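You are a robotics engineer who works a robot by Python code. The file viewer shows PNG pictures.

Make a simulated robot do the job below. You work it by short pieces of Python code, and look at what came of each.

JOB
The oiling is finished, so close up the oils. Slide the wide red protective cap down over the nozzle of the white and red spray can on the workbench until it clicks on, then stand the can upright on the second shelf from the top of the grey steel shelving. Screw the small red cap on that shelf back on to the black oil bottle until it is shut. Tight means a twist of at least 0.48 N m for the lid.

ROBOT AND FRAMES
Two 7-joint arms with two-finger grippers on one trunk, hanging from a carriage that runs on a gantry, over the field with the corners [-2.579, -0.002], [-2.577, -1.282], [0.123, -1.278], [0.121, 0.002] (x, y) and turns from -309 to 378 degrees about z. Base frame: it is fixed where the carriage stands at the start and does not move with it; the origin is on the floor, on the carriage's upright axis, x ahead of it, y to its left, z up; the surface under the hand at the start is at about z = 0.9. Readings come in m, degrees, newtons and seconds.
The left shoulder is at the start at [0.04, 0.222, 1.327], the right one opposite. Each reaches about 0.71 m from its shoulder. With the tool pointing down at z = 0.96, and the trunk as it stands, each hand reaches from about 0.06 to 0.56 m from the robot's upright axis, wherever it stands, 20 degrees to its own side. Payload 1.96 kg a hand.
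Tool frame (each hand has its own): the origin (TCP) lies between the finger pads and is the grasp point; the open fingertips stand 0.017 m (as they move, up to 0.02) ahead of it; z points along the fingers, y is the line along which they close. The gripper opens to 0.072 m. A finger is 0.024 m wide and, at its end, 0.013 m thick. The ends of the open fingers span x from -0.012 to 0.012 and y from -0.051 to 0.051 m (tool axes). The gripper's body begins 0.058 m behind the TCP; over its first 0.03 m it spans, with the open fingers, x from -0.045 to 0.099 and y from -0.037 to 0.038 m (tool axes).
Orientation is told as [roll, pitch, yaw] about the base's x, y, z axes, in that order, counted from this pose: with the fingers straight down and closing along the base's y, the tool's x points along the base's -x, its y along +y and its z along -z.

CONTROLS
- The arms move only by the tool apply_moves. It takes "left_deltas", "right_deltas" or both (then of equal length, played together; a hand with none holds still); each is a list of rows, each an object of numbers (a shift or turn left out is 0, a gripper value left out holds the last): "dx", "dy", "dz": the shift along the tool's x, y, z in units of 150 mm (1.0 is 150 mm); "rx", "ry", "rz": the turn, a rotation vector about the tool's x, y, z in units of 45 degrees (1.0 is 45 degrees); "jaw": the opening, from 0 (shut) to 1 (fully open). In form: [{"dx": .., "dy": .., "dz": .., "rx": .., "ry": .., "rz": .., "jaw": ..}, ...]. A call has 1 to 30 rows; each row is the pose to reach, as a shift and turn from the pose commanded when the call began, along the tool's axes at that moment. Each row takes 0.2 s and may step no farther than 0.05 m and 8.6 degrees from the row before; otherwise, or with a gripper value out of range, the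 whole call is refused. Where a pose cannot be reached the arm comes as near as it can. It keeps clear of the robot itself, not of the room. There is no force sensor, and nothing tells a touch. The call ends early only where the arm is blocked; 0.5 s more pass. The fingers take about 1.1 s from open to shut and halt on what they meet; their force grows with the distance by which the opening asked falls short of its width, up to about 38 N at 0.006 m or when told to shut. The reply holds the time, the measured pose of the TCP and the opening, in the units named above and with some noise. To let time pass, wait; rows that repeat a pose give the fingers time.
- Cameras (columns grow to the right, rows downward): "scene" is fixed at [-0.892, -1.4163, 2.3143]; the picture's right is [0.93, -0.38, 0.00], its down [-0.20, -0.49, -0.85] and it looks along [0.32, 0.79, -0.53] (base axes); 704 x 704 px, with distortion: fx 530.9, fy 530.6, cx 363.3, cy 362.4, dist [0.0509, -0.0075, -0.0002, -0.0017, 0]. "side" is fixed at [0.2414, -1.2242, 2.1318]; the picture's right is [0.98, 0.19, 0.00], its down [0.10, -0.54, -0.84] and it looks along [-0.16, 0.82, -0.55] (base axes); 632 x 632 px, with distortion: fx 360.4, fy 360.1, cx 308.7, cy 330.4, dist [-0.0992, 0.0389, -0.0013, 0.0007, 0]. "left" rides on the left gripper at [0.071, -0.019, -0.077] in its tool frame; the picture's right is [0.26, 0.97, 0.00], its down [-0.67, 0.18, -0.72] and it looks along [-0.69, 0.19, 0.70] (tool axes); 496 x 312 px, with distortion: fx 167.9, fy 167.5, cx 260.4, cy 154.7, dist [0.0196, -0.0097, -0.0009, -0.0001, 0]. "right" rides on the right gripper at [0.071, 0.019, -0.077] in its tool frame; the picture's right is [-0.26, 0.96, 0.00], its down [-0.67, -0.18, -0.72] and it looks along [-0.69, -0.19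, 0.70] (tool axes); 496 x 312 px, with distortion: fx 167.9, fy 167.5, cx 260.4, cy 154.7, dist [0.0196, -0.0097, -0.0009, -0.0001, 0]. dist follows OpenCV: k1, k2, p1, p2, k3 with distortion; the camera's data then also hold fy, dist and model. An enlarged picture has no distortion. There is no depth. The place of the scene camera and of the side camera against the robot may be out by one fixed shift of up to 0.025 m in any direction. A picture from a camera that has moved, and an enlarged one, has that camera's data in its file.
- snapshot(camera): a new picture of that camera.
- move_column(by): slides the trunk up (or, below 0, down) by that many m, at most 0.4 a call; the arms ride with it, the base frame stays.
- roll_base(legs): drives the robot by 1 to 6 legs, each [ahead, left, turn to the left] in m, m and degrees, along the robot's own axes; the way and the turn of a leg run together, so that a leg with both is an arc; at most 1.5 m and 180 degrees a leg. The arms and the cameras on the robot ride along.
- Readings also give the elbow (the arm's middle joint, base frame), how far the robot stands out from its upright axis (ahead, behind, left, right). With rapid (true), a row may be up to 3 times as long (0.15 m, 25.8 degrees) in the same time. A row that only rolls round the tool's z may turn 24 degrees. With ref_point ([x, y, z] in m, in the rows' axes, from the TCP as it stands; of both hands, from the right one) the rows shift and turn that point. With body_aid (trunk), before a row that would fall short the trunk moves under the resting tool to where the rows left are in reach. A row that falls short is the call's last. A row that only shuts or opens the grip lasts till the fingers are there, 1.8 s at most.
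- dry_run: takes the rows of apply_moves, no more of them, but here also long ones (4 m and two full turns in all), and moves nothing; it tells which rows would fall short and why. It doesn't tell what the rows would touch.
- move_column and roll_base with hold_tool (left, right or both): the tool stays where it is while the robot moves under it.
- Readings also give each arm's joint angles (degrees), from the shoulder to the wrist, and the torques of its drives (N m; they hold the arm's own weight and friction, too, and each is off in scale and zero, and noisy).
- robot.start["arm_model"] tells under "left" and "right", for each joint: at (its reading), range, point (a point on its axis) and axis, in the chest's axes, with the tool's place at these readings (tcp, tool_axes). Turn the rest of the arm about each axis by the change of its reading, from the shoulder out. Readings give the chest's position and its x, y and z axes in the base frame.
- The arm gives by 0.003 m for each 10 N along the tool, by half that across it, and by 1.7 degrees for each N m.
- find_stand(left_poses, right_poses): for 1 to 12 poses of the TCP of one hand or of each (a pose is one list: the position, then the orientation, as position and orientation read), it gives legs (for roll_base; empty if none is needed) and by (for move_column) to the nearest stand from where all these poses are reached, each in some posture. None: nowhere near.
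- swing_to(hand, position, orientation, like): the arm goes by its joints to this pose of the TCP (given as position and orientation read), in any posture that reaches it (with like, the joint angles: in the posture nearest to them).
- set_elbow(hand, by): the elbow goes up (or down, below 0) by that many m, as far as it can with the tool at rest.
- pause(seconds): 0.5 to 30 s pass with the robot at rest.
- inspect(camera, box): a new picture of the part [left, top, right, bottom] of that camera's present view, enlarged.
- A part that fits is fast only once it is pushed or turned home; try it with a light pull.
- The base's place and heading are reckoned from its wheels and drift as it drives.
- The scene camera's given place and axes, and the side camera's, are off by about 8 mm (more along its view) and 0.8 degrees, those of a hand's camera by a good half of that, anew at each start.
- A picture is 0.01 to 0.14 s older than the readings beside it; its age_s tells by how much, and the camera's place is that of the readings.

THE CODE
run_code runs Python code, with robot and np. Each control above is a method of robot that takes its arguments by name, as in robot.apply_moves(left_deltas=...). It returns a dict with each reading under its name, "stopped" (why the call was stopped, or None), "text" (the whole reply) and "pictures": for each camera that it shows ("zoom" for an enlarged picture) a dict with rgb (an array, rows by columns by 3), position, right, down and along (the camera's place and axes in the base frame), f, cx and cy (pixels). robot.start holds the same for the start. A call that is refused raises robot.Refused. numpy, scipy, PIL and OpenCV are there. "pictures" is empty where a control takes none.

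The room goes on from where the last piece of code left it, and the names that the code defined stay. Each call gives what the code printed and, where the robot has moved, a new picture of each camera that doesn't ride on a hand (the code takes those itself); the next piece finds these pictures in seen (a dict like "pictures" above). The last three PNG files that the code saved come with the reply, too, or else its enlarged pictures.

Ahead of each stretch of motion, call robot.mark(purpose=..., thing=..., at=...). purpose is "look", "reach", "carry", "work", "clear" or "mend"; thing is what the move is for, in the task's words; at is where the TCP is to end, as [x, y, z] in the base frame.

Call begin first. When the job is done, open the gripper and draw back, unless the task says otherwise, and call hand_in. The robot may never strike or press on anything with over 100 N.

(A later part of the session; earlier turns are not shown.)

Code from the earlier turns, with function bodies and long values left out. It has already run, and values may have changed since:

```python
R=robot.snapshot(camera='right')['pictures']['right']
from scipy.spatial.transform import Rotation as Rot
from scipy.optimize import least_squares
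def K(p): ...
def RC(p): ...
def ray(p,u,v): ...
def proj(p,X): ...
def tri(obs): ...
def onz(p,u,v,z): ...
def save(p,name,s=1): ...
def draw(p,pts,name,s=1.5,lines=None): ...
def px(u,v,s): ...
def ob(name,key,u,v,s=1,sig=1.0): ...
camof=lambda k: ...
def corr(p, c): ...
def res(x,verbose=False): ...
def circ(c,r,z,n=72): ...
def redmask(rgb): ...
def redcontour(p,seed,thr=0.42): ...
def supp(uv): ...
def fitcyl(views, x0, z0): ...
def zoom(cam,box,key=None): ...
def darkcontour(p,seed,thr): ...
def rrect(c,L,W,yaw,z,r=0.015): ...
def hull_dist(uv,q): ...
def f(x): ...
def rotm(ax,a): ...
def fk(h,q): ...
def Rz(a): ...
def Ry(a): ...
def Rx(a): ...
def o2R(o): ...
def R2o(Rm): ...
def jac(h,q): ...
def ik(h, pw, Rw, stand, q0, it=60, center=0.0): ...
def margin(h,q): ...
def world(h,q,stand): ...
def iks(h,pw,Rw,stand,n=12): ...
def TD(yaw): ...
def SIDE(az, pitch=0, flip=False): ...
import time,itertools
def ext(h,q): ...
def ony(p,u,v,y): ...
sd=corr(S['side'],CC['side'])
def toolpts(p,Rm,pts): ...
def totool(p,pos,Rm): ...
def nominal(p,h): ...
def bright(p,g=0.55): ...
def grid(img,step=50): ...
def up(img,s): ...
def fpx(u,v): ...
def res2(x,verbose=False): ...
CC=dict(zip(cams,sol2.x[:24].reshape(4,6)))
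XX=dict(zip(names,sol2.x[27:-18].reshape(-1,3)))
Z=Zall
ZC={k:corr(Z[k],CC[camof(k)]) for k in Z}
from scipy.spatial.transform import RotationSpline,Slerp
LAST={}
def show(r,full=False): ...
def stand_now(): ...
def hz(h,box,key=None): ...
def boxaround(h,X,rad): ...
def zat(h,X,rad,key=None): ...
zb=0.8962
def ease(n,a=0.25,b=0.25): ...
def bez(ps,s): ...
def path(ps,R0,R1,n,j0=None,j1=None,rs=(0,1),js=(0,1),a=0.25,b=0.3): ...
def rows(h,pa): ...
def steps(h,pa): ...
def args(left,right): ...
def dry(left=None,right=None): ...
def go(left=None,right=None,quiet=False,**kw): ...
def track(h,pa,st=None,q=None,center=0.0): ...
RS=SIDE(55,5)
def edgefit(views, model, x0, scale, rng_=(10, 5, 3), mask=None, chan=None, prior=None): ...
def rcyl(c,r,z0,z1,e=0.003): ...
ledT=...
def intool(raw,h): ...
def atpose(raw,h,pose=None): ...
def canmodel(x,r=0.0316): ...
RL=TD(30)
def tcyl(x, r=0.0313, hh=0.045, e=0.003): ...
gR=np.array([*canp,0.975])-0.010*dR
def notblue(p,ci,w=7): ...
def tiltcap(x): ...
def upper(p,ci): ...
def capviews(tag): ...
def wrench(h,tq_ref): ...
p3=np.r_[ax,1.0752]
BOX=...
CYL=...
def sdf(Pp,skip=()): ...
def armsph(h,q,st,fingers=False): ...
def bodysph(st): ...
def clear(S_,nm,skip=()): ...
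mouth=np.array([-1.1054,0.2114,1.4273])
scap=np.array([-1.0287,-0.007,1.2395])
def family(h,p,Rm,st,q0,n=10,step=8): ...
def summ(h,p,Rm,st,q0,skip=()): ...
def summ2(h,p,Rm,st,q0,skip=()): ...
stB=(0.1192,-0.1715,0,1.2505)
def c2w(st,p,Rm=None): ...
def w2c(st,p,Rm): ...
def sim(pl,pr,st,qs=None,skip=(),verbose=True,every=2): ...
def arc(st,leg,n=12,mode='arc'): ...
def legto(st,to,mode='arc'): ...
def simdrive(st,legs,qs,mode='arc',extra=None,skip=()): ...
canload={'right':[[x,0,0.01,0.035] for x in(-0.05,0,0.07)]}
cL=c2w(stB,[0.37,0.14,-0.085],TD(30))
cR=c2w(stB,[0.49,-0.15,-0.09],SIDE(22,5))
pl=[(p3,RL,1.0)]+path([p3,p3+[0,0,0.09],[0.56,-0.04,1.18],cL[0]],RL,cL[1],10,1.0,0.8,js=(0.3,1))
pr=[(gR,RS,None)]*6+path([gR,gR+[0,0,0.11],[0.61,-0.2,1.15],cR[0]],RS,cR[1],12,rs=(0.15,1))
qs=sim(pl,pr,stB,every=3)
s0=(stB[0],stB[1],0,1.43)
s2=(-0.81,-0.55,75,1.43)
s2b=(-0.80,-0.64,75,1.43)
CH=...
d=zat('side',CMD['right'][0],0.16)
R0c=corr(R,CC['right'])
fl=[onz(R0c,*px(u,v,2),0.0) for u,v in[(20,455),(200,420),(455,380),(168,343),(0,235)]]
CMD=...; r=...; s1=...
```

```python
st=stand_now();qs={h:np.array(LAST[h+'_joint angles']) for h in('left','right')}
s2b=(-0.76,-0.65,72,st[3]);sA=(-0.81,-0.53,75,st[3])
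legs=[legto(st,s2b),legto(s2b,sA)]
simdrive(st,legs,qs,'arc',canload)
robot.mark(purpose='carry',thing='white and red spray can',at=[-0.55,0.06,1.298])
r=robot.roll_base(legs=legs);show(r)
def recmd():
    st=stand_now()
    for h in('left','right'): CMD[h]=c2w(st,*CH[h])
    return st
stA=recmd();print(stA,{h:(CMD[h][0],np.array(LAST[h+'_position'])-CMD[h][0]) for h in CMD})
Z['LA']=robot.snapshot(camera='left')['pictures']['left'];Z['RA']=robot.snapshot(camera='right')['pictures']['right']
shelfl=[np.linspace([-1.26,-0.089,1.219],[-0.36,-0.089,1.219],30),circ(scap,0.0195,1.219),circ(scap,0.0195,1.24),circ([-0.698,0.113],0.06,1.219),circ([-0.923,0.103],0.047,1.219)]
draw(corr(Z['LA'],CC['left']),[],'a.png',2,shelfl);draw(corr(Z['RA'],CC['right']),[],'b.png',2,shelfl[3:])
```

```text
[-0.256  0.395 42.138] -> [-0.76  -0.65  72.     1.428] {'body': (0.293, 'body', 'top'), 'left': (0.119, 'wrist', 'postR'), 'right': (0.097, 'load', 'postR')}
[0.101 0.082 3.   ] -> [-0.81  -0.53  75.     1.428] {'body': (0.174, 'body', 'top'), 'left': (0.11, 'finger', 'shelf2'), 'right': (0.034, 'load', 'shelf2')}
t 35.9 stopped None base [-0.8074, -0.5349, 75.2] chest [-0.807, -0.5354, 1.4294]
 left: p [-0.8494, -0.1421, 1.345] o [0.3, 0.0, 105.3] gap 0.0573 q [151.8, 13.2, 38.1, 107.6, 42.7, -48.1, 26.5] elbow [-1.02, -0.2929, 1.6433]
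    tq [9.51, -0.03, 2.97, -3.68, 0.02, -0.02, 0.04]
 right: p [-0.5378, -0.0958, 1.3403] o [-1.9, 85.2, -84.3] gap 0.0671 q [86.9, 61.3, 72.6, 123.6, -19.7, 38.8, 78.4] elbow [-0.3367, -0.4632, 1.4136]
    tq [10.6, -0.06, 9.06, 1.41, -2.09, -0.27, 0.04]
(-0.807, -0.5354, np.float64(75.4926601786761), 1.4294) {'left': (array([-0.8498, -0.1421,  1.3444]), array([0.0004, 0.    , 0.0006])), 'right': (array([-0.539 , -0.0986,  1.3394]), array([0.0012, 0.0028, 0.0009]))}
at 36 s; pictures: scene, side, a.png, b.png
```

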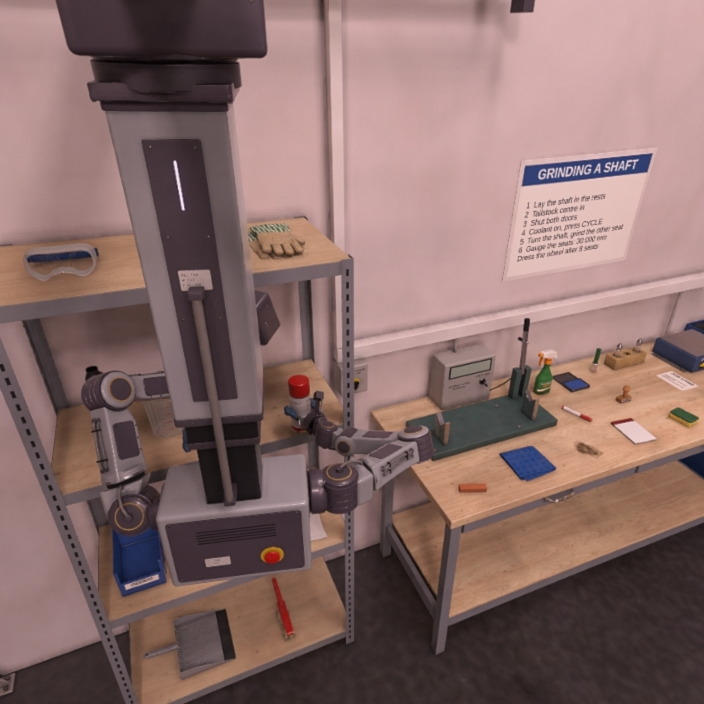

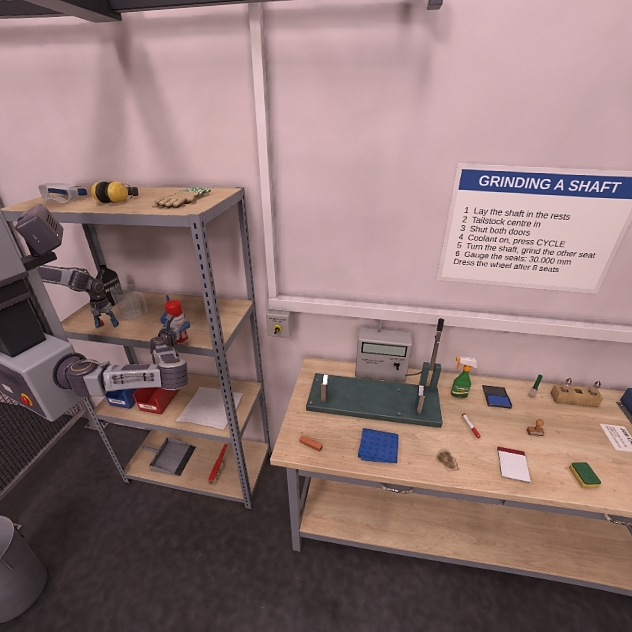

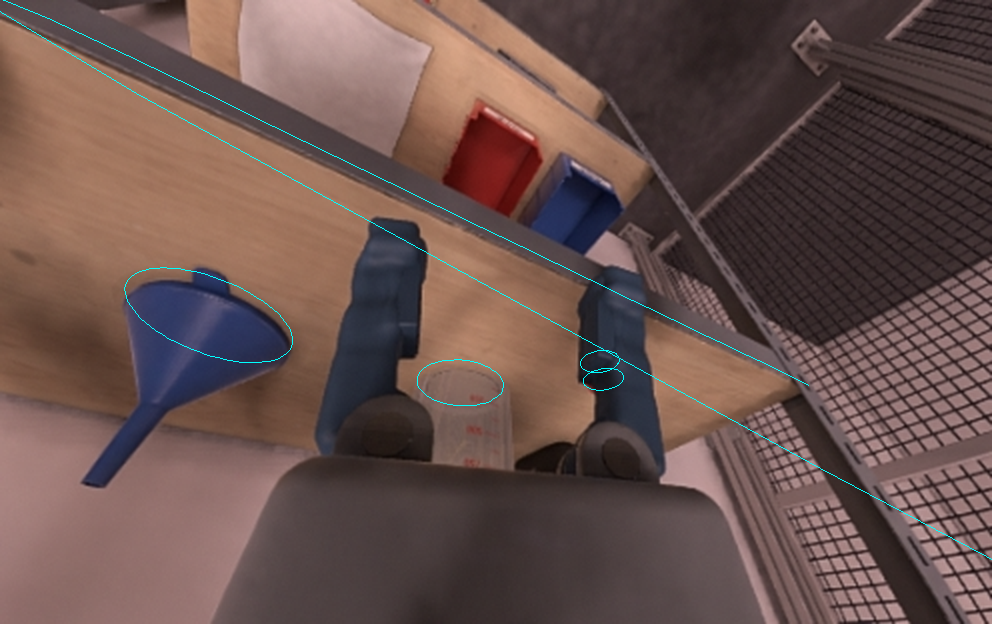

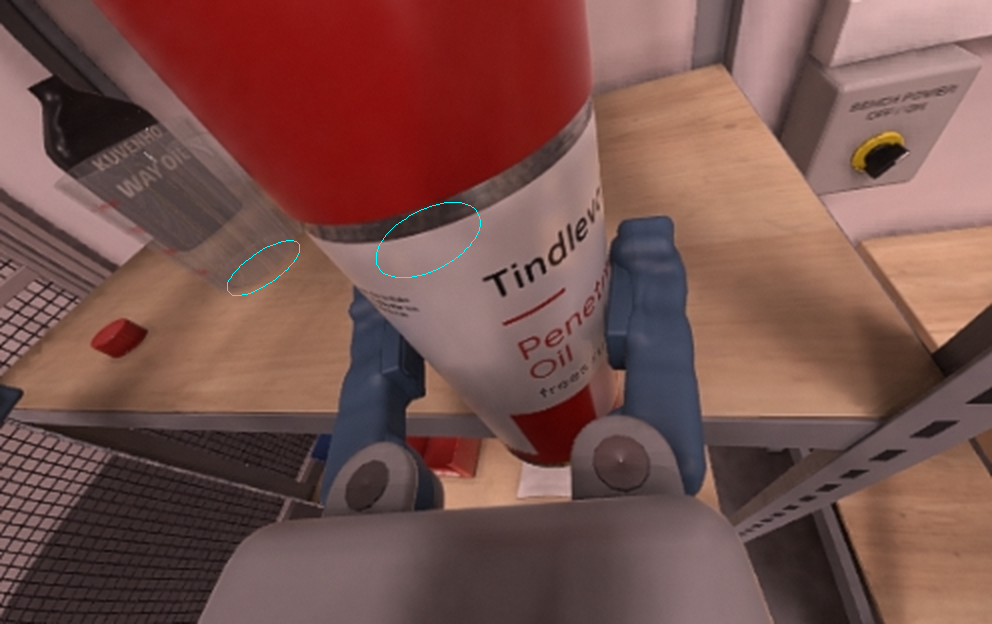

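```python
Z['LA1']=robot.inspect(camera='left',box=[0,0,200,126])['pictures']['zoom']
Z['LA2']=robot.inspect(camera='left',box=[0,115,220,255])['pictures']['zoom']
Z['RA1']=robot.inspect(camera='right',box=[0,30,200,230])['pictures']['zoom']
Z['RA2']=robot.inspect(camera='right',box=[290,20,496,230])['pictures']['zoom']
save(np.vstack([up(bright(Z[k],0.8),2) for k in('LA1','LA2')]),'a.png')
save(bright(Z['RA1'],0.8),'b.png',2);save(bright(Z['RA2'],0.8),'c.png',2)
```

```text
at 36 s; pictures: a.png, b.png, c.png
```

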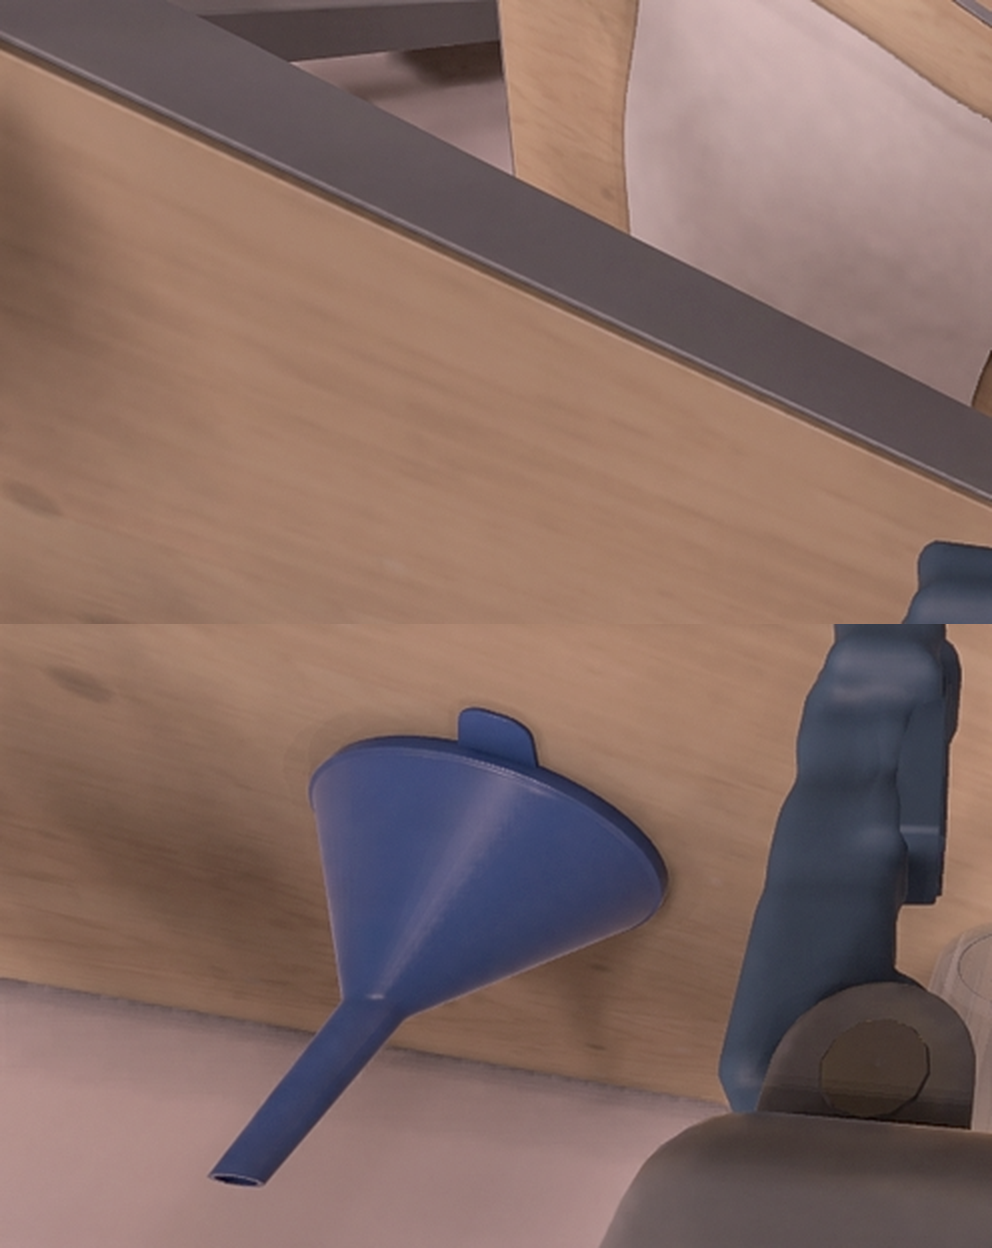

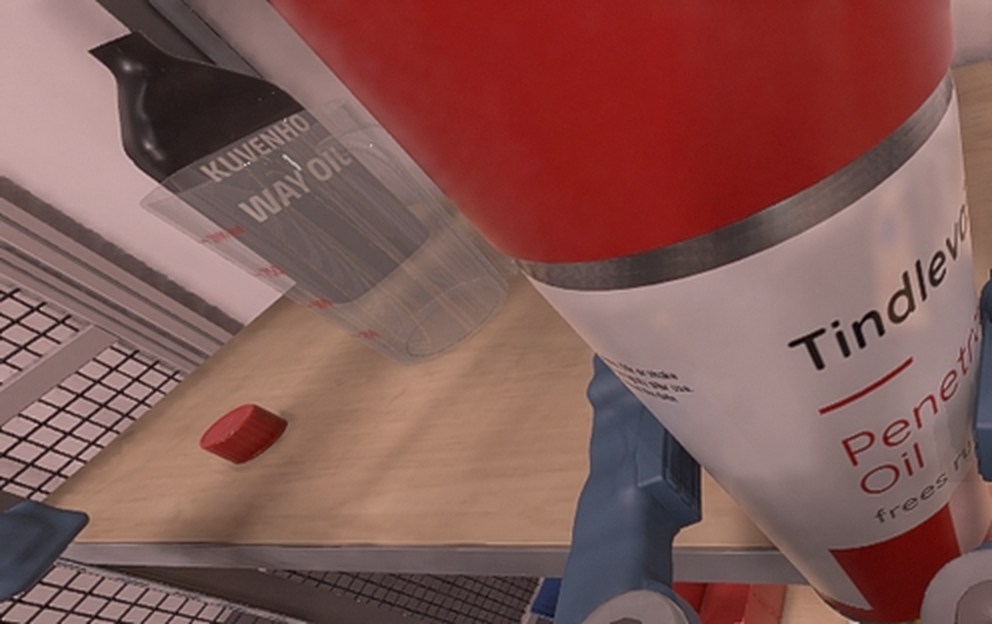

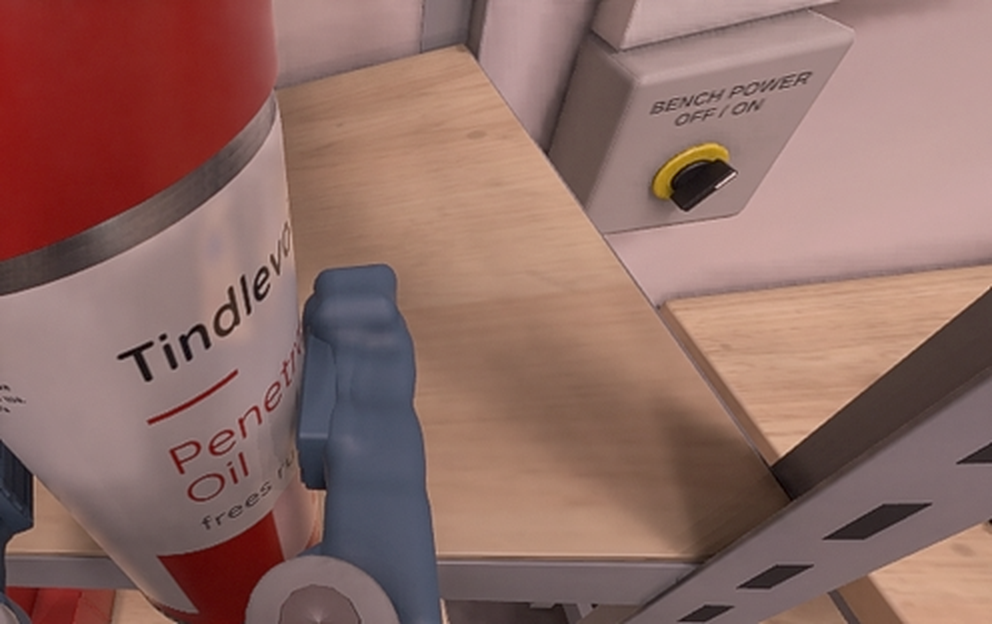

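```python
for h in CMD: CMD[h]=c2w((-0.8072,-0.535,75.35,1.4296),*CH[h])
print({h:(np.array(LAST[h+'_position'])-CMD[h][0],np.degrees(Rot.from_matrix(o2R(LAST[h+'_orientation'])@CMD[h][1].T).as_rotvec())) for h in CMD})
def hp(k):
    h='left' if k[0]=='L' else 'right';q=atpose(Z[k],h,(0.5*(CMD[h][0]+LAST[h+'_position']),Slerp([0,1],Rot.from_matrix([CMD[h][1],o2R(LAST[h+'_orientation'])]))(0.6).as_matrix()));return q
C0=np.array([-0.8,0.1,0])
def Tw(x,X): return (np.array(X)-C0)@Rz(x[2]).T+C0+[x[0],x[1],x[3]]
obs=[('LA1',XX['sd2'],(33,499)),('LA2',XX['sd1'],(83,59)),('LA2',XX['funnel'],(237,554)),('RA1',XX['mouth'],(115,41)),('RA1',[-1.0287,-0.007,1.240],(227,427)),('RA2',XX['shBR'],(466,44))]
lin=[('LA1',(100,85)),('LA1',(900,460)),('RA1',(200,548)),('RA1',(800,553)),('RA2',(500,563)),('RA2',(690,564))]
def f(x):
    r=[]
    for k,X,uv in obs:
        o,d=ray(hp(k),*px(*uv,2));v=Tw(x,X)-o;r+=list((v-d*(v@d))/0.002)
    a=Tw(x,[-1.2,x[4],1.219]);b=Tw(x,[-0.4,x[4],1.219])
    for k,uv in lin:
        o,d=ray(hp(k),*px(*uv,2));n=np.cross(d,b-a);r.append((a-o)@n/np.linalg.norm(n)/0.002)
    return np.array(r)
s=least_squares(f,[0,0,0,0,-0.088]);print(s.x,(f(s.x)*2).round(1));TA=s.x
print('scap in robot frame',Tw(TA,scap),'by ray',onz(hp('RA1'),*px(227,427,2),1.240+TA[3]))
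```

```text
{'left': (array([-0.0003, -0.0005,  0.0004]), array([-0.0793,  0.2893, -0.05  ])), 'right': (array([0.0003, 0.0031, 0.0007]), array([0.1802, 0.184 , 0.2431]))}
[-0.001   0.0018  0.1528  0.0048 -0.0866] [ 1.1 -1.1 -0.   0.7 -0.8 -0.4  2.3 -0.9 -0.4  0.1  0.2  0.4 -0.2  1.8  2.3 -4.1  0.8 -0.9  1.7  1.9 -2.3 -0.6 -0.4  0. ]
scap in robot frame [-1.0294 -0.0058  1.2443] by ray [-1.0223 -0.0096  1.2448]
at 36 s; pictures: none, as the robot has not moved
```

```python
d,e_=ZC['side_c7'],ZC['scene_c7']
x,e,Q=edgefit([d,e_],lambda x:rcyl(x,0.0316,x[2],x[2]+0.0445),[0.6367,-0.0574,1.0255],0.01,(5,3,2),mask=notblue);print('seated cap on bench',x,e);Hc=x[2]-zb
cc=CMD['right'][0]+0.01*CMD['right'][1][:,2]
d=zat('side',cc,0.11,'side_A');e_=zat('scene',cc,0.11,'scene_A')
x,e,Q=edgefit([d,e_],lambda x:rcyl(x,0.0316,x[2],x[2]+0.0445),[cc[0],cc[1],cc[2]+0.048],0.01,(14,8,4,2),mask=notblue);print('cap now',x,e,'can bottom',x[2]-Hc,'gap',x[2]-Hc-1.219,'tcp',CMD['right'][0],cc)
ls=[circ(x,0.0316,x[2]),circ(x,0.0316,x[2]+0.0415),circ(x,0.0316,x[2]-Hc)]
draw(d,[],'a.png',1.2,ls);draw(e_,[],'b.png',1.2,ls)
```

```text
seated cap on bench [ 0.6369 -0.0584  1.0263] 0.7942911309932015
cap now [-0.5389 -0.0875  1.3852] 0.8004500479686296 can bottom 1.2550952832289974 gap 0.036095283228997355 tcp [-0.5381 -0.0989  1.3396] [-0.5394 -0.089   1.3387]
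at 36 s; pictures: a.png, b.png
```

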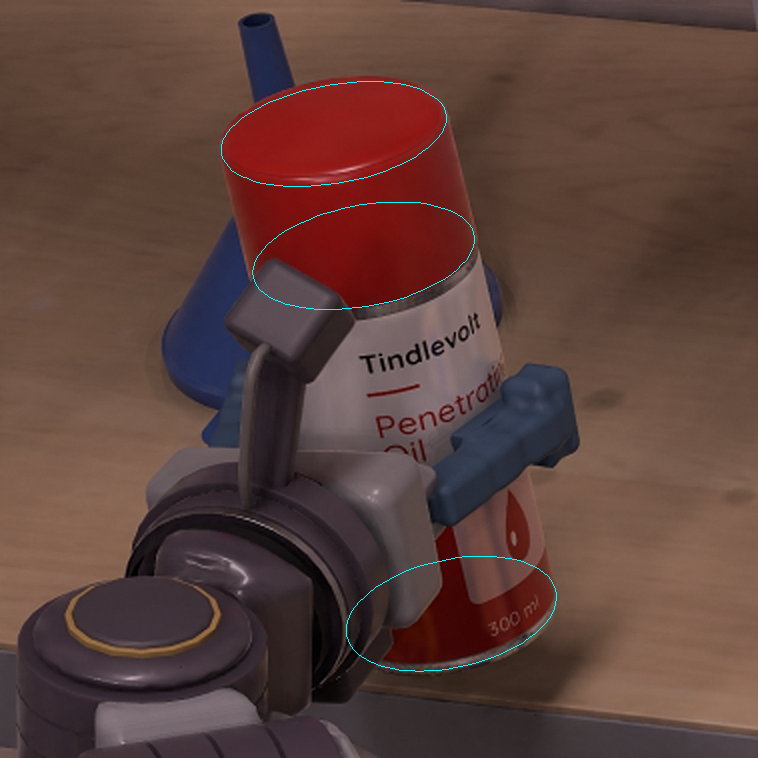

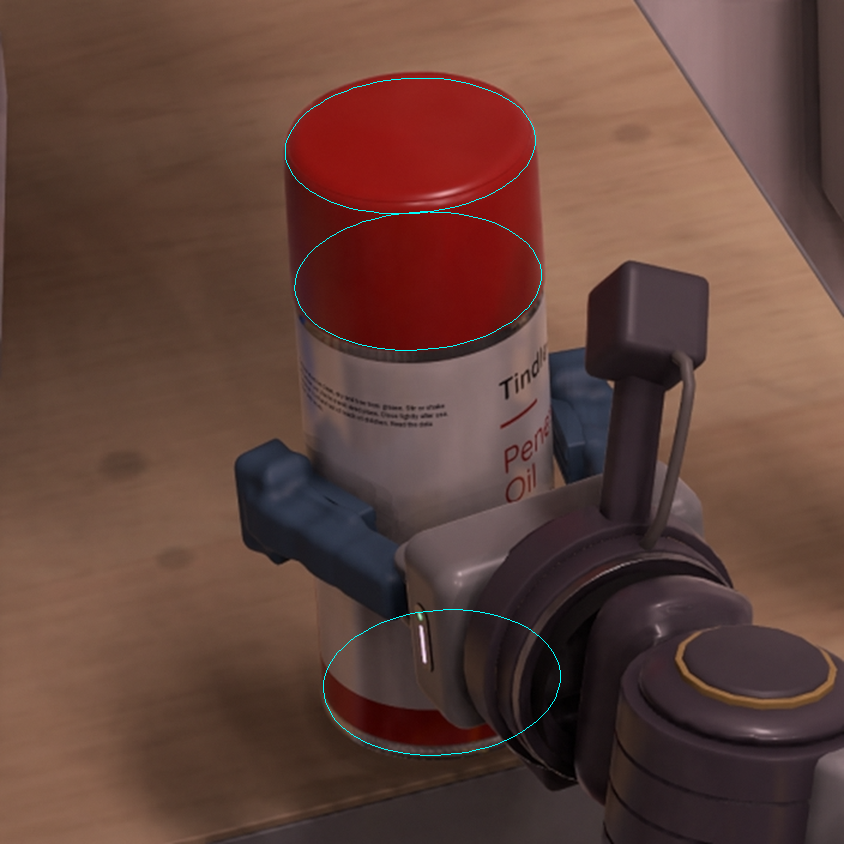

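```python
stA=(-0.8072,-0.535,75.35,1.4296)
RP=CMD['right'][1];r0=CMD['right'][0];pP=np.array([-0.537,0.06,1.3018])
pr=path([r0,[-0.537,0.0,1.342],pP+[0,0,0.04],pP],RP,RP,11,b=0.55)
l0,RL=CMD['left'];hs=np.array([-1.0275,-0.0065,1.288])
pl=path([l0,[-0.96,-0.08,1.345],hs+[0,0,0.04],hs],RL,RL,11,b=0.4)
qs=sim(pl,pr,stA,every=2);dry(pl,pr)
```

```text
0  l [152  15  36 108  43 -48  25]  (0.109, 'finger', 'shelf2') r [ 87  60  73 121 -19  38  79]  (0.081, 'finger', 'postR') LR 0.210
2  l [152  19  25 104  43 -48  11]  (0.102, 'finger', 'shelf2') r [ 88  50  75 106 -14  34  86]  (0.083, 'cam', 'postR') LR 0.273
4  l [149  20  16  94  42 -50   0]  (0.069, 'finger', 'jug') r [ 87  41  76  91 -11  28  90]  (0.076, 'hand', 'postR') LR 0.315
6  l [143  21  10  85  39 -52  -7]  (0.045, 'finger', 'jug') r [ 85  34  76  79 -12  23  91]  (0.066, 'hand', 'shelf2') LR 0.315
8  l [138  22   9  81  37 -52  -9]  (0.039, 'finger', 'jug') r [ 83  32  76  74 -13  21  91]  (0.051, 'hand', 'shelf2') LR 0.315
10  l [137  22   9  81  37 -50  -9]  (0.039, 'finger', 'jug') r [ 82  31  75  73 -14  21  91]  (0.044, 'hand', 'shelf2') LR 0.315
worst {'left': (0.039, 'finger', 'jug'), 'right': (0.044, 'hand', 'shelf2')}
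left 11 steps [0.0397 0.    ]
right 11 steps [0.0312 0.    ]
every row is in reach
at 36 s; pictures: scene, side
```

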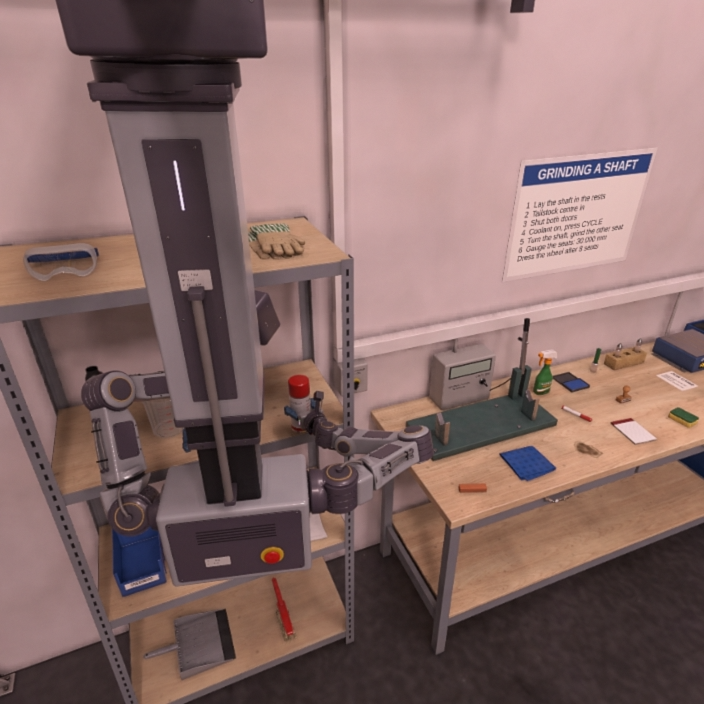

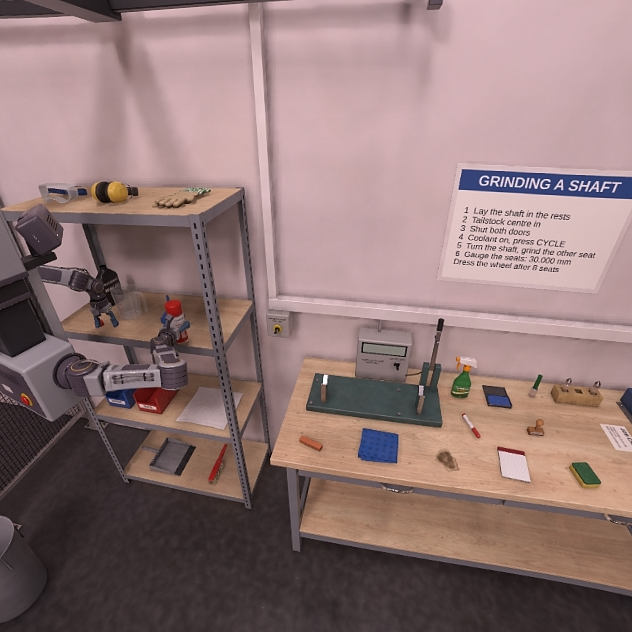

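```python
tqR=np.array(LAST['right_joint torques'])
robot.mark(purpose='carry',thing='white and red spray can on to the second shelf (left hand reaches for the small red cap)',at=pP.tolist())
r=go(pl,pr)
cc=pP+0.01*RP[:,2]
d=zat('side',cc,0.11,'side_A2');e_=zat('scene',cc,0.11,'scene_A2')
x,e,Q=edgefit([d,e_],lambda x:rcyl(x,0.0316,x[2],x[2]+0.0445),[cc[0],cc[1],cc[2]+0.048],0.01,(14,8,4,2),mask=notblue);print('cap now',x,e,'gap',x[2]-Hc-1.219)
save(np.hstack([d['rgb'],up(e_['rgb'],632/704)[:632]]) if up(e_['rgb'],632/704).shape[0]>=632 else d['rgb'],'a.png')
a=zat('left',[-1.0275,-0.0065,1.235],0.04,'LA3');a=hp('LA3')
draw(a,[],'b.png',2,[circ([-1.0275,-0.0065],0.0195,z) for z in(1.224,1.2445)])
```

```text
t 38.5 stopped None base [-0.8076, -0.5346, 75.2] chest [-0.8071, -0.535, 1.4295]
 left: p [-1.0287, -0.006, 1.2894] o [0.3, 0.0, 105.3] gap 0.0573 q [137.3, 21.5, 8.0, 80.5, 35.7, -51.1, -8.2] elbow [-1.056, -0.2394, 1.5891] | err [-0.0012  0.0005  0.0014] [-0.1  0.3 -0. ]
    tq [11.51, -3.22, 2.21, -4.25, -0.07, 0.02, 0.05]
 right: p [-0.5396, 0.0621, 1.3063] o [-0.2, 85.4, -82.6] gap 0.0671 q [83.4, 30.9, 74.6, 73.3, -14.7, 21.0, 91.7] elbow [-0.4136, -0.3519, 1.3949] | err [-0.0026  0.0021  0.0045] [0.4 0.1 0.2]
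    tq [12.33, 0.89, 5.91, -0.04, -0.96, 0.26, 0.08]
["left joints allow a turn about the tool's z of: [230.0, -210.0]", "right joints allow a turn about the tool's z of: [130.0, -360.0]"]
cap now [-0.5392  0.0712  1.3506] 0.5664541818290303 gap 0.0015142334144424563
at 38 s; pictures: scene, side, a.png, b.png
```

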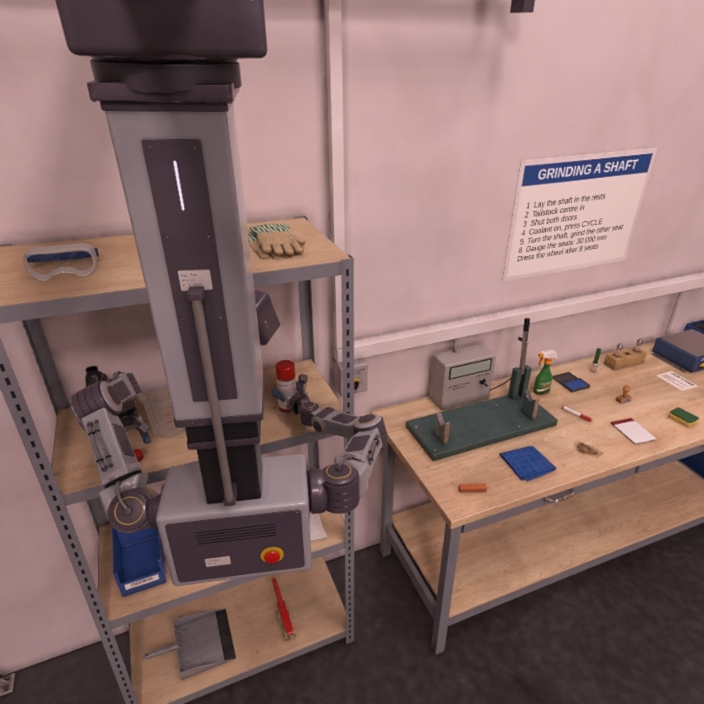

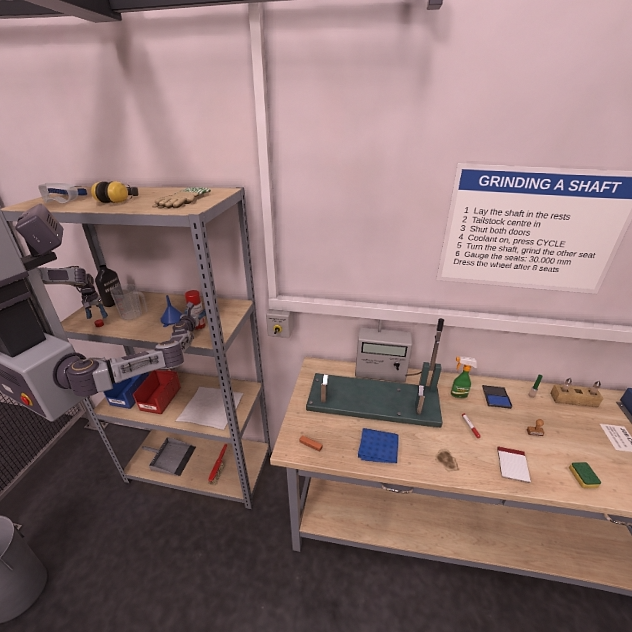

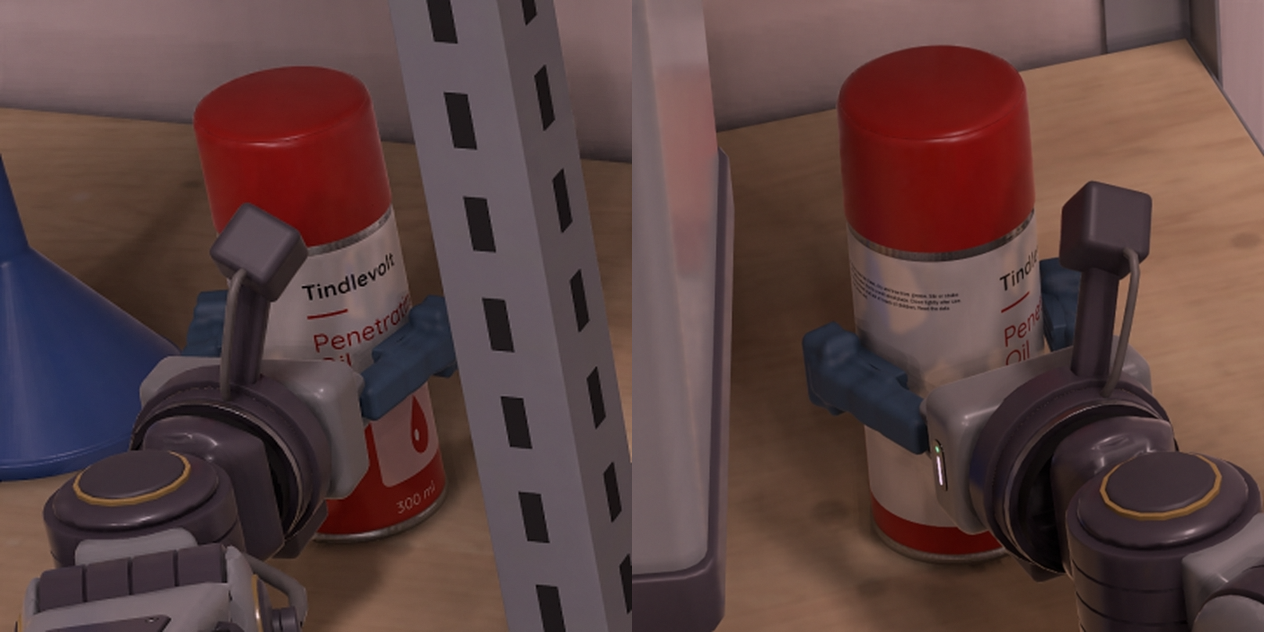

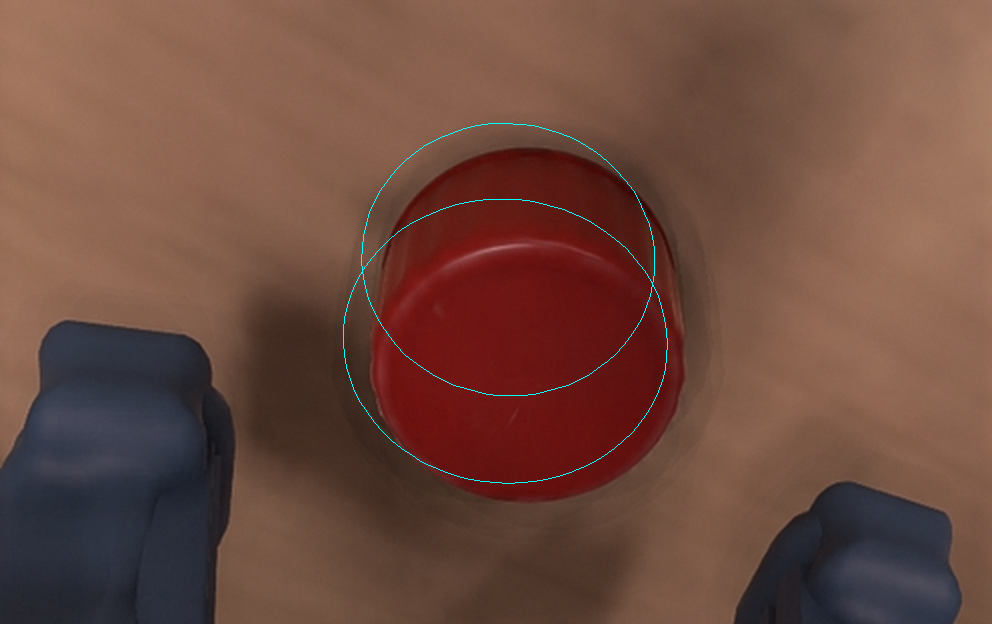

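```python
for k in('scene_bot','side_bot'):
    print(k,edgefit([ZC[k]],lambda x:rcyl(x,x[2],1.219,x[3],0.002),[-1.0287,-0.007,0.0192,1.24],0.01,(5,3,2))[:2])
for z0 in(1.222,1.224,1.227):
    x,e,Q=edgefit([a],lambda x:rcyl(x,x[2],z0,x[3],0.002),[-1.031,-0.004,0.019,z0+0.021],0.01,(14,7,3));print(z0,x,e)
draw(a,[],'b.png',2,[circ(x,x[2],z0),circ(x,x[2],x[3]-0.002),circ(x,x[2]-0.002,x[3])])
fp=toolpts(*CMD['left'],[ledT['left']])
d=zat('side',[-1.03,0,1.29],0.10,'side_A3');draw(d,fp,'a.png',1.4,[circ(scap,0.019,1.219),circ(scap,0.019,1.24),np.array([CMD['left'][0],CMD['left'][0]-[0,0,0.069]])])
```

```text
scene_bot (array([-1.0288, -0.0087,  0.0193,  1.2402]), np.float64(0.2685213729831446))
side_bot (array([-1.0271, -0.0087,  0.0191,  1.2403]), np.float64(0.2405975392334767))
1.222 [-1.0315 -0.0048  0.0192  1.2457] 0.4454305849129021
1.224 [-1.0309 -0.0058  0.0189  1.2474] 0.45524729181971857
1.227 [-1.0301 -0.0073  0.0185  1.25  ] 0.40826206743215465
at 38 s; pictures: b.png, a.png
```

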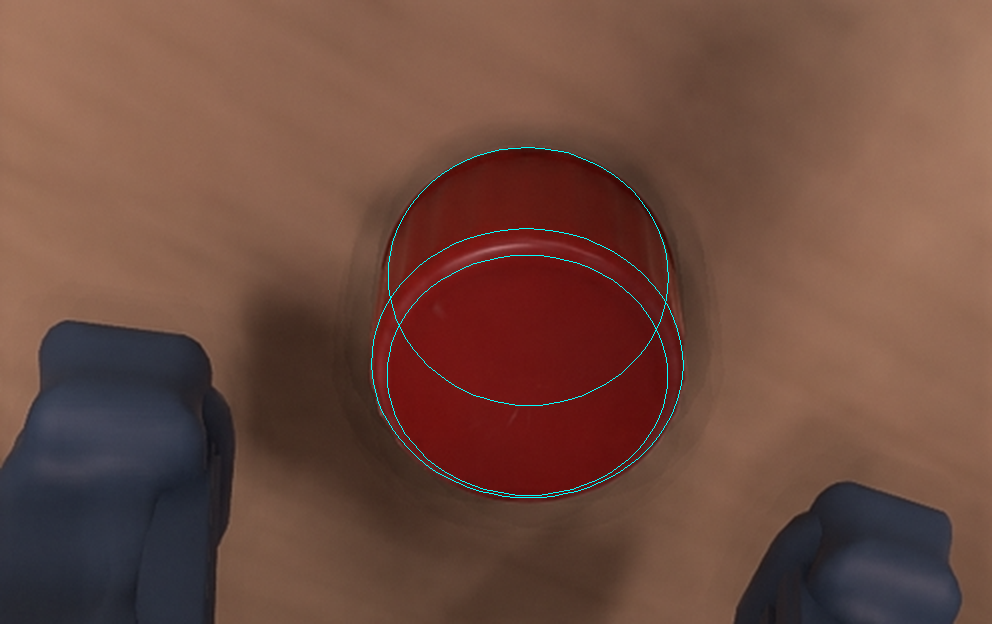

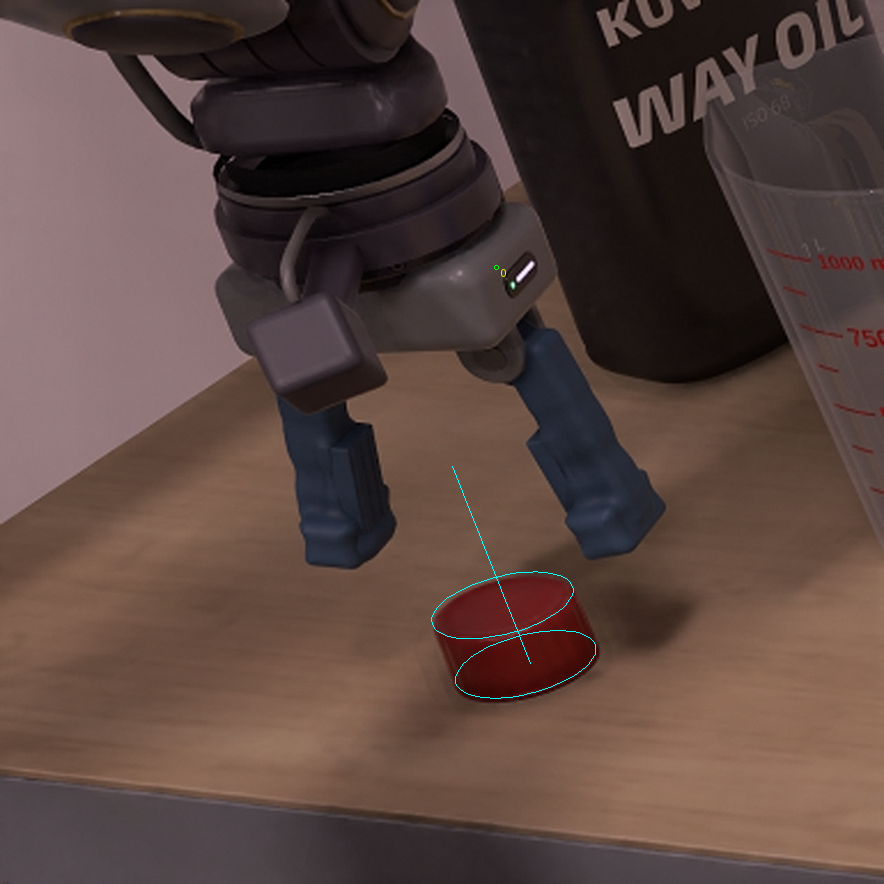

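```python
LAc=corr(Z['LA'],CC['left'])
print('fence foot',onz(LAc,*px(812,48,2),0),onz(LAc,*px(636,238,2),0),onz(sd,93,425,0))
BOX['fence']=([-3,-3,0],[-1.93,0.4,2.2]);CYL['can']=([-0.539,0.071],0.033,1.22,1.40)
RB=SIDE(86,5);gB=np.array([-1.1054-0.052*np.cos(np.radians(86)),0.2114-0.052,1.325])
mouthR=mouth+[0,0,0.005];overR=mouthR+[0,0,0.04]
qL=np.array(LAST['left_joint angles']);qR=np.array(LAST['right_joint angles'])
for x,y,hd,z in itertools.product([-1.52,-1.48,-1.44],[-0.22,-0.18,-0.14],[12,20,28],[1.43]):
    st=(x,y,hd,z);cb=clear(*bodysph(st));o=[]
    if cb[0]<0.03:continue
    for h,p,Rm,q0,sk in[('left',overR,TD(hd),[148,10,20,80,38,-65,10],()),('left',mouthR,TD(hd),[148,10,20,80,38,-65,10],()),('right',gB,RB,[85,30,75,90,-15,0,80],('bottle',))]:
        q,e=ik(h,p,Rm,st,q0);o.append((e<1e-3,clear(*armsph(h,q,st),skip=sk),round(margin(h,q).min()),round(ext(h,q),3)))
    if all(a[0] for a in o):print(st,cb[0],*[f'{a[1]} m{a[2]} e{a[3]}' for a in o])
```

```text
fence foot [-1.7726 -0.538   0.    ] [-1.7995  0.3134  0.    ] [-1.8003  0.292   0.    ]
(-1.48, -0.22, 12, 1.43) 0.037 (0.045, 'wrist', 'top') m21 e0.484 (0.074, 'fore', 'top') m21 e0.467 (0.039, 'wrist', 'postL') m5 e0.507
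(-1.44, -0.22, 12, 1.43) 0.034 (0.039, 'wrist', 'top') m12 e0.453 (0.059, 'fore', 'top') m12 e0.435 (0.05, 'wrist', 'postL') m7 e0.486
at 38 s; pictures: none, as the robot has not moved
```

```python
BOX['fence']=([-3,-3,0],[-1.75,0.4,2.2])
out=[]
for x,y,hd,z in itertools.product([-1.48,-1.45,-1.42,-1.39,-1.36],[-0.3,-0.27,-0.24,-0.21,-0.18],[8,14,20,26,32],[1.40,1.43]):
    st=(x,y,hd,z);cb=clear(*bodysph(st));o=[]
    if cb[0]<0.03:continue
    for h,p,Rm,q0,sk in[('left',overR,TD(hd),[148,10,20,80,38,-65,10],()),('right',gB,RB,[85,30,75,90,-15,0,80],('bottle',))]:
        q,e=ik(h,p,Rm,st,q0,it=30);o.append((e<1e-3,clear(*armsph(h,q,st),skip=sk),round(margin(h,q).min()),round(ext(h,q),3),q.round().astype(int)))
        if e>1e-3:break
    if all(a[0] for a in o):out.append((min(cb[0],o[0][1][0],o[1][1][0]),st,cb[0],o))
for sc_,st,cb,o in sorted(out,key=lambda a:-a[0])[:25]:print(st,cb,*[f'{a[1]} m{a[2]} e{a[3]} {a[4]}' for a in o])
```

```text
(-1.42, -0.3, 26, 1.4) 0.067 (0.05, 'wrist', 'top') m4 e0.536 [ 125    9   -9   14    7 -111  -18] (0.053, 'wrist', 'postL') m6 e0.502 [ 85 -17  83  53  -3  11  90]
(-1.42, -0.27, 20, 1.4) 0.056 (0.05, 'wrist', 'top') m21 e0.502 [146   7 -12  52  17 -94 -31] (0.053, 'wrist', 'postL') m5 e0.493 [ 85 -18  82  58  -3  10  90]
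(-1.45, -0.27, 20, 1.4) 0.056 (0.05, 'wrist', 'top') m15 e0.523 [ 137    7  -11   36   14 -100  -27] (0.049, 'wrist', 'postL') m5 e0.505 [ 85 -18  82  51  -3   4  90]
(-1.45, -0.27, 20, 1.43) 0.056 (0.05, 'wrist', 'top') m23 e0.51 [139   7  -9  47  17 -92 -29] (0.047, 'wrist', 'postL') m4 e0.51 [ 80 -19  80  48  -6   2  88]
(-1.45, -0.24, 14, 1.4) 0.047 (0.05, 'wrist', 'top') m19 e0.49 [151   7 -14  59  19 -91 -34] (0.048, 'wrist', 'postL') m4 e0.498 [ 85 -19  82  56  -3   3  90]
(-1.42, -0.24, 14, 1.4) 0.047 (0.047, 'wrist', 'top') m12 e0.469 [158   7 -15  69  21 -88 -37] (0.052, 'wrist', 'postL') m5 e0.484 [ 85 -18  82  63  -3   9  89]
(-1.39, -0.3, 32, 1.4) 0.048 (0.047, 'elbow', 'postL') m6 e0.535 [ 126    4   -7   17   10 -109  -17] (0.056, 'wrist', 'postL') m14 e0.474 [85 -9 83 68 -3 23 90]
(-1.42, -0.27, 20, 1.43) 0.056 (0.046, 'wrist', 'top') m22 e0.488 [148   8 -10  60  19 -87 -32] (0.052, 'wrist', 'postL') m4 e0.498 [ 80 -19  80  56  -6   9  87]
(-1.42, -0.3, 26, 1.43) 0.067 (0.044, 'elbow', 'postL') m18 e0.523 [133   7  -9  36  15 -97 -25] (0.052, 'wrist', 'postL') m5 e0.506 [ 80 -18  81  51  -6   9  88]
(-1.39, -0.24, 14, 1.4) 0.048 (0.044, 'wrist', 'top') m6 e0.448 [164   7 -16  77  23 -85 -41] (0.055, 'wrist', 'postL') m5 e0.472 [ 85 -18  82  69  -3  15  89]
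(-1.45, -0.24, 14, 1.43) 0.047 (0.043, 'wrist', 'top') m19 e0.476 [151   8 -11  66  20 -84 -34] (0.046, 'wrist', 'postL') m3 e0.502 [ 81 -20  80  53  -6   2  87]
(-1.39, -0.27, 20, 1.4) 0.057 (0.043, 'elbow', 'postL') m16 e0.481 [154   7 -14  63  20 -90 -35] (0.055, 'wrist', 'postL') m5 e0.483 [ 84 -18  83  64  -3  16  89]
(-1.39, -0.27, 20, 1.43) 0.056 (0.041, 'wrist', 'top') m16 e0.466 [154   8 -11  70  21 -83 -35] (0.054, 'wrist', 'postL') m4 e0.487 [ 80 -19  80  61  -7  15  86]
(-1.48, -0.24, 14, 1.4) 0.05 (0.05, 'wrist', 'top') m18 e0.513 [142   8 -13  45  16 -97 -30] (0.039, 'wrist', 'postL') m2 e0.513 [ 85 -21  82  46  -3  -5  90]
(-1.45, -0.27, 26, 1.43) 0.039 (0.05, 'wrist', 'top') m15 e0.53 [ 128    3   -6   28   14 -100  -20] (0.052, 'wrist', 'postL') m14 e0.49 [81 -9 80 60 -7 10 88]
(-1.42, -0.24, 14, 1.43) 0.047 (0.039, 'wrist', 'top') m12 e0.454 [158   9 -12  75  23 -81 -37] (0.052, 'wrist', 'postL') m4 e0.489 [ 80 -19  80  61  -6   8  86]
(-1.42, -0.21, 8, 1.4) 0.039 (0.042, 'wrist', 'top') m3 e0.438 [167   7 -17  81  25 -84 -43] (0.051, 'wrist', 'postL') m5 e0.475 [ 85 -18  82  67  -3   8  89]
(-1.45, -0.21, 8, 1.4) 0.038 (0.045, 'wrist', 'top') m9 e0.46 [161   7 -16  73  22 -86 -39] (0.046, 'wrist', 'postL') m4 e0.49 [ 85 -19  82  60  -3   1  90]
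(-1.39, -0.3, 32, 1.43) 0.049 (0.038, 'elbow', 'postL') m18 e0.522 [133   3  -5  36  16 -97 -22] (0.056, 'wrist', 'postL') m14 e0.478 [81 -9 81 66 -7 22 86]
(-1.48, -0.27, 20, 1.43) 0.063 (0.05, 'wrist', 'top') m13 e0.533 [ 127    8   -9   24   12 -102  -23] (0.037, 'wrist', 'postL') m1 e0.523 [ 80 -22  80  38  -6  -6  89]
(-1.48, -0.24, 14, 1.43) 0.05 (0.049, 'wrist', 'top') m26 e0.499 [144   8 -11  54  18 -89 -31] (0.037, 'wrist', 'postL') m1 e0.517 [ 80 -22  80  43  -6  -6  88]
(-1.48, -0.24, 20, 1.43) 0.037 (0.05, 'wrist', 'top') m20 e0.519 [135   4  -6  40  17 -95 -24] (0.046, 'wrist', 'postL') m12 e0.497 [ 82 -11  80  56  -7   2  88]
(-1.48, -0.21, 8, 1.4) 0.039 (0.049, 'wrist', 'top') m16 e0.482 [154   8 -15  63  19 -90 -36] (0.037, 'wrist', 'postL') m2 e0.507 [ 85 -21  81  50  -3  -6  90]
(-1.45, -0.21, 8, 1.43) 0.038 (0.037, 'wrist', 'top') m9 e0.444 [161   9 -13  79  24 -80 -39] (0.044, 'wrist', 'postL') m3 e0.495 [ 81 -20  79  57  -6   0  87]
(-1.42, -0.27, 26, 1.4) 0.037 (0.05, 'wrist', 'top') m15 e0.521 [ 137    3   -8   38   16 -100  -24] (0.055, 'wrist', 'postL') m15 e0.474 [85 -8 82 68 -4 17 90]
at 38 s; pictures: none, as the robot has not moved
```

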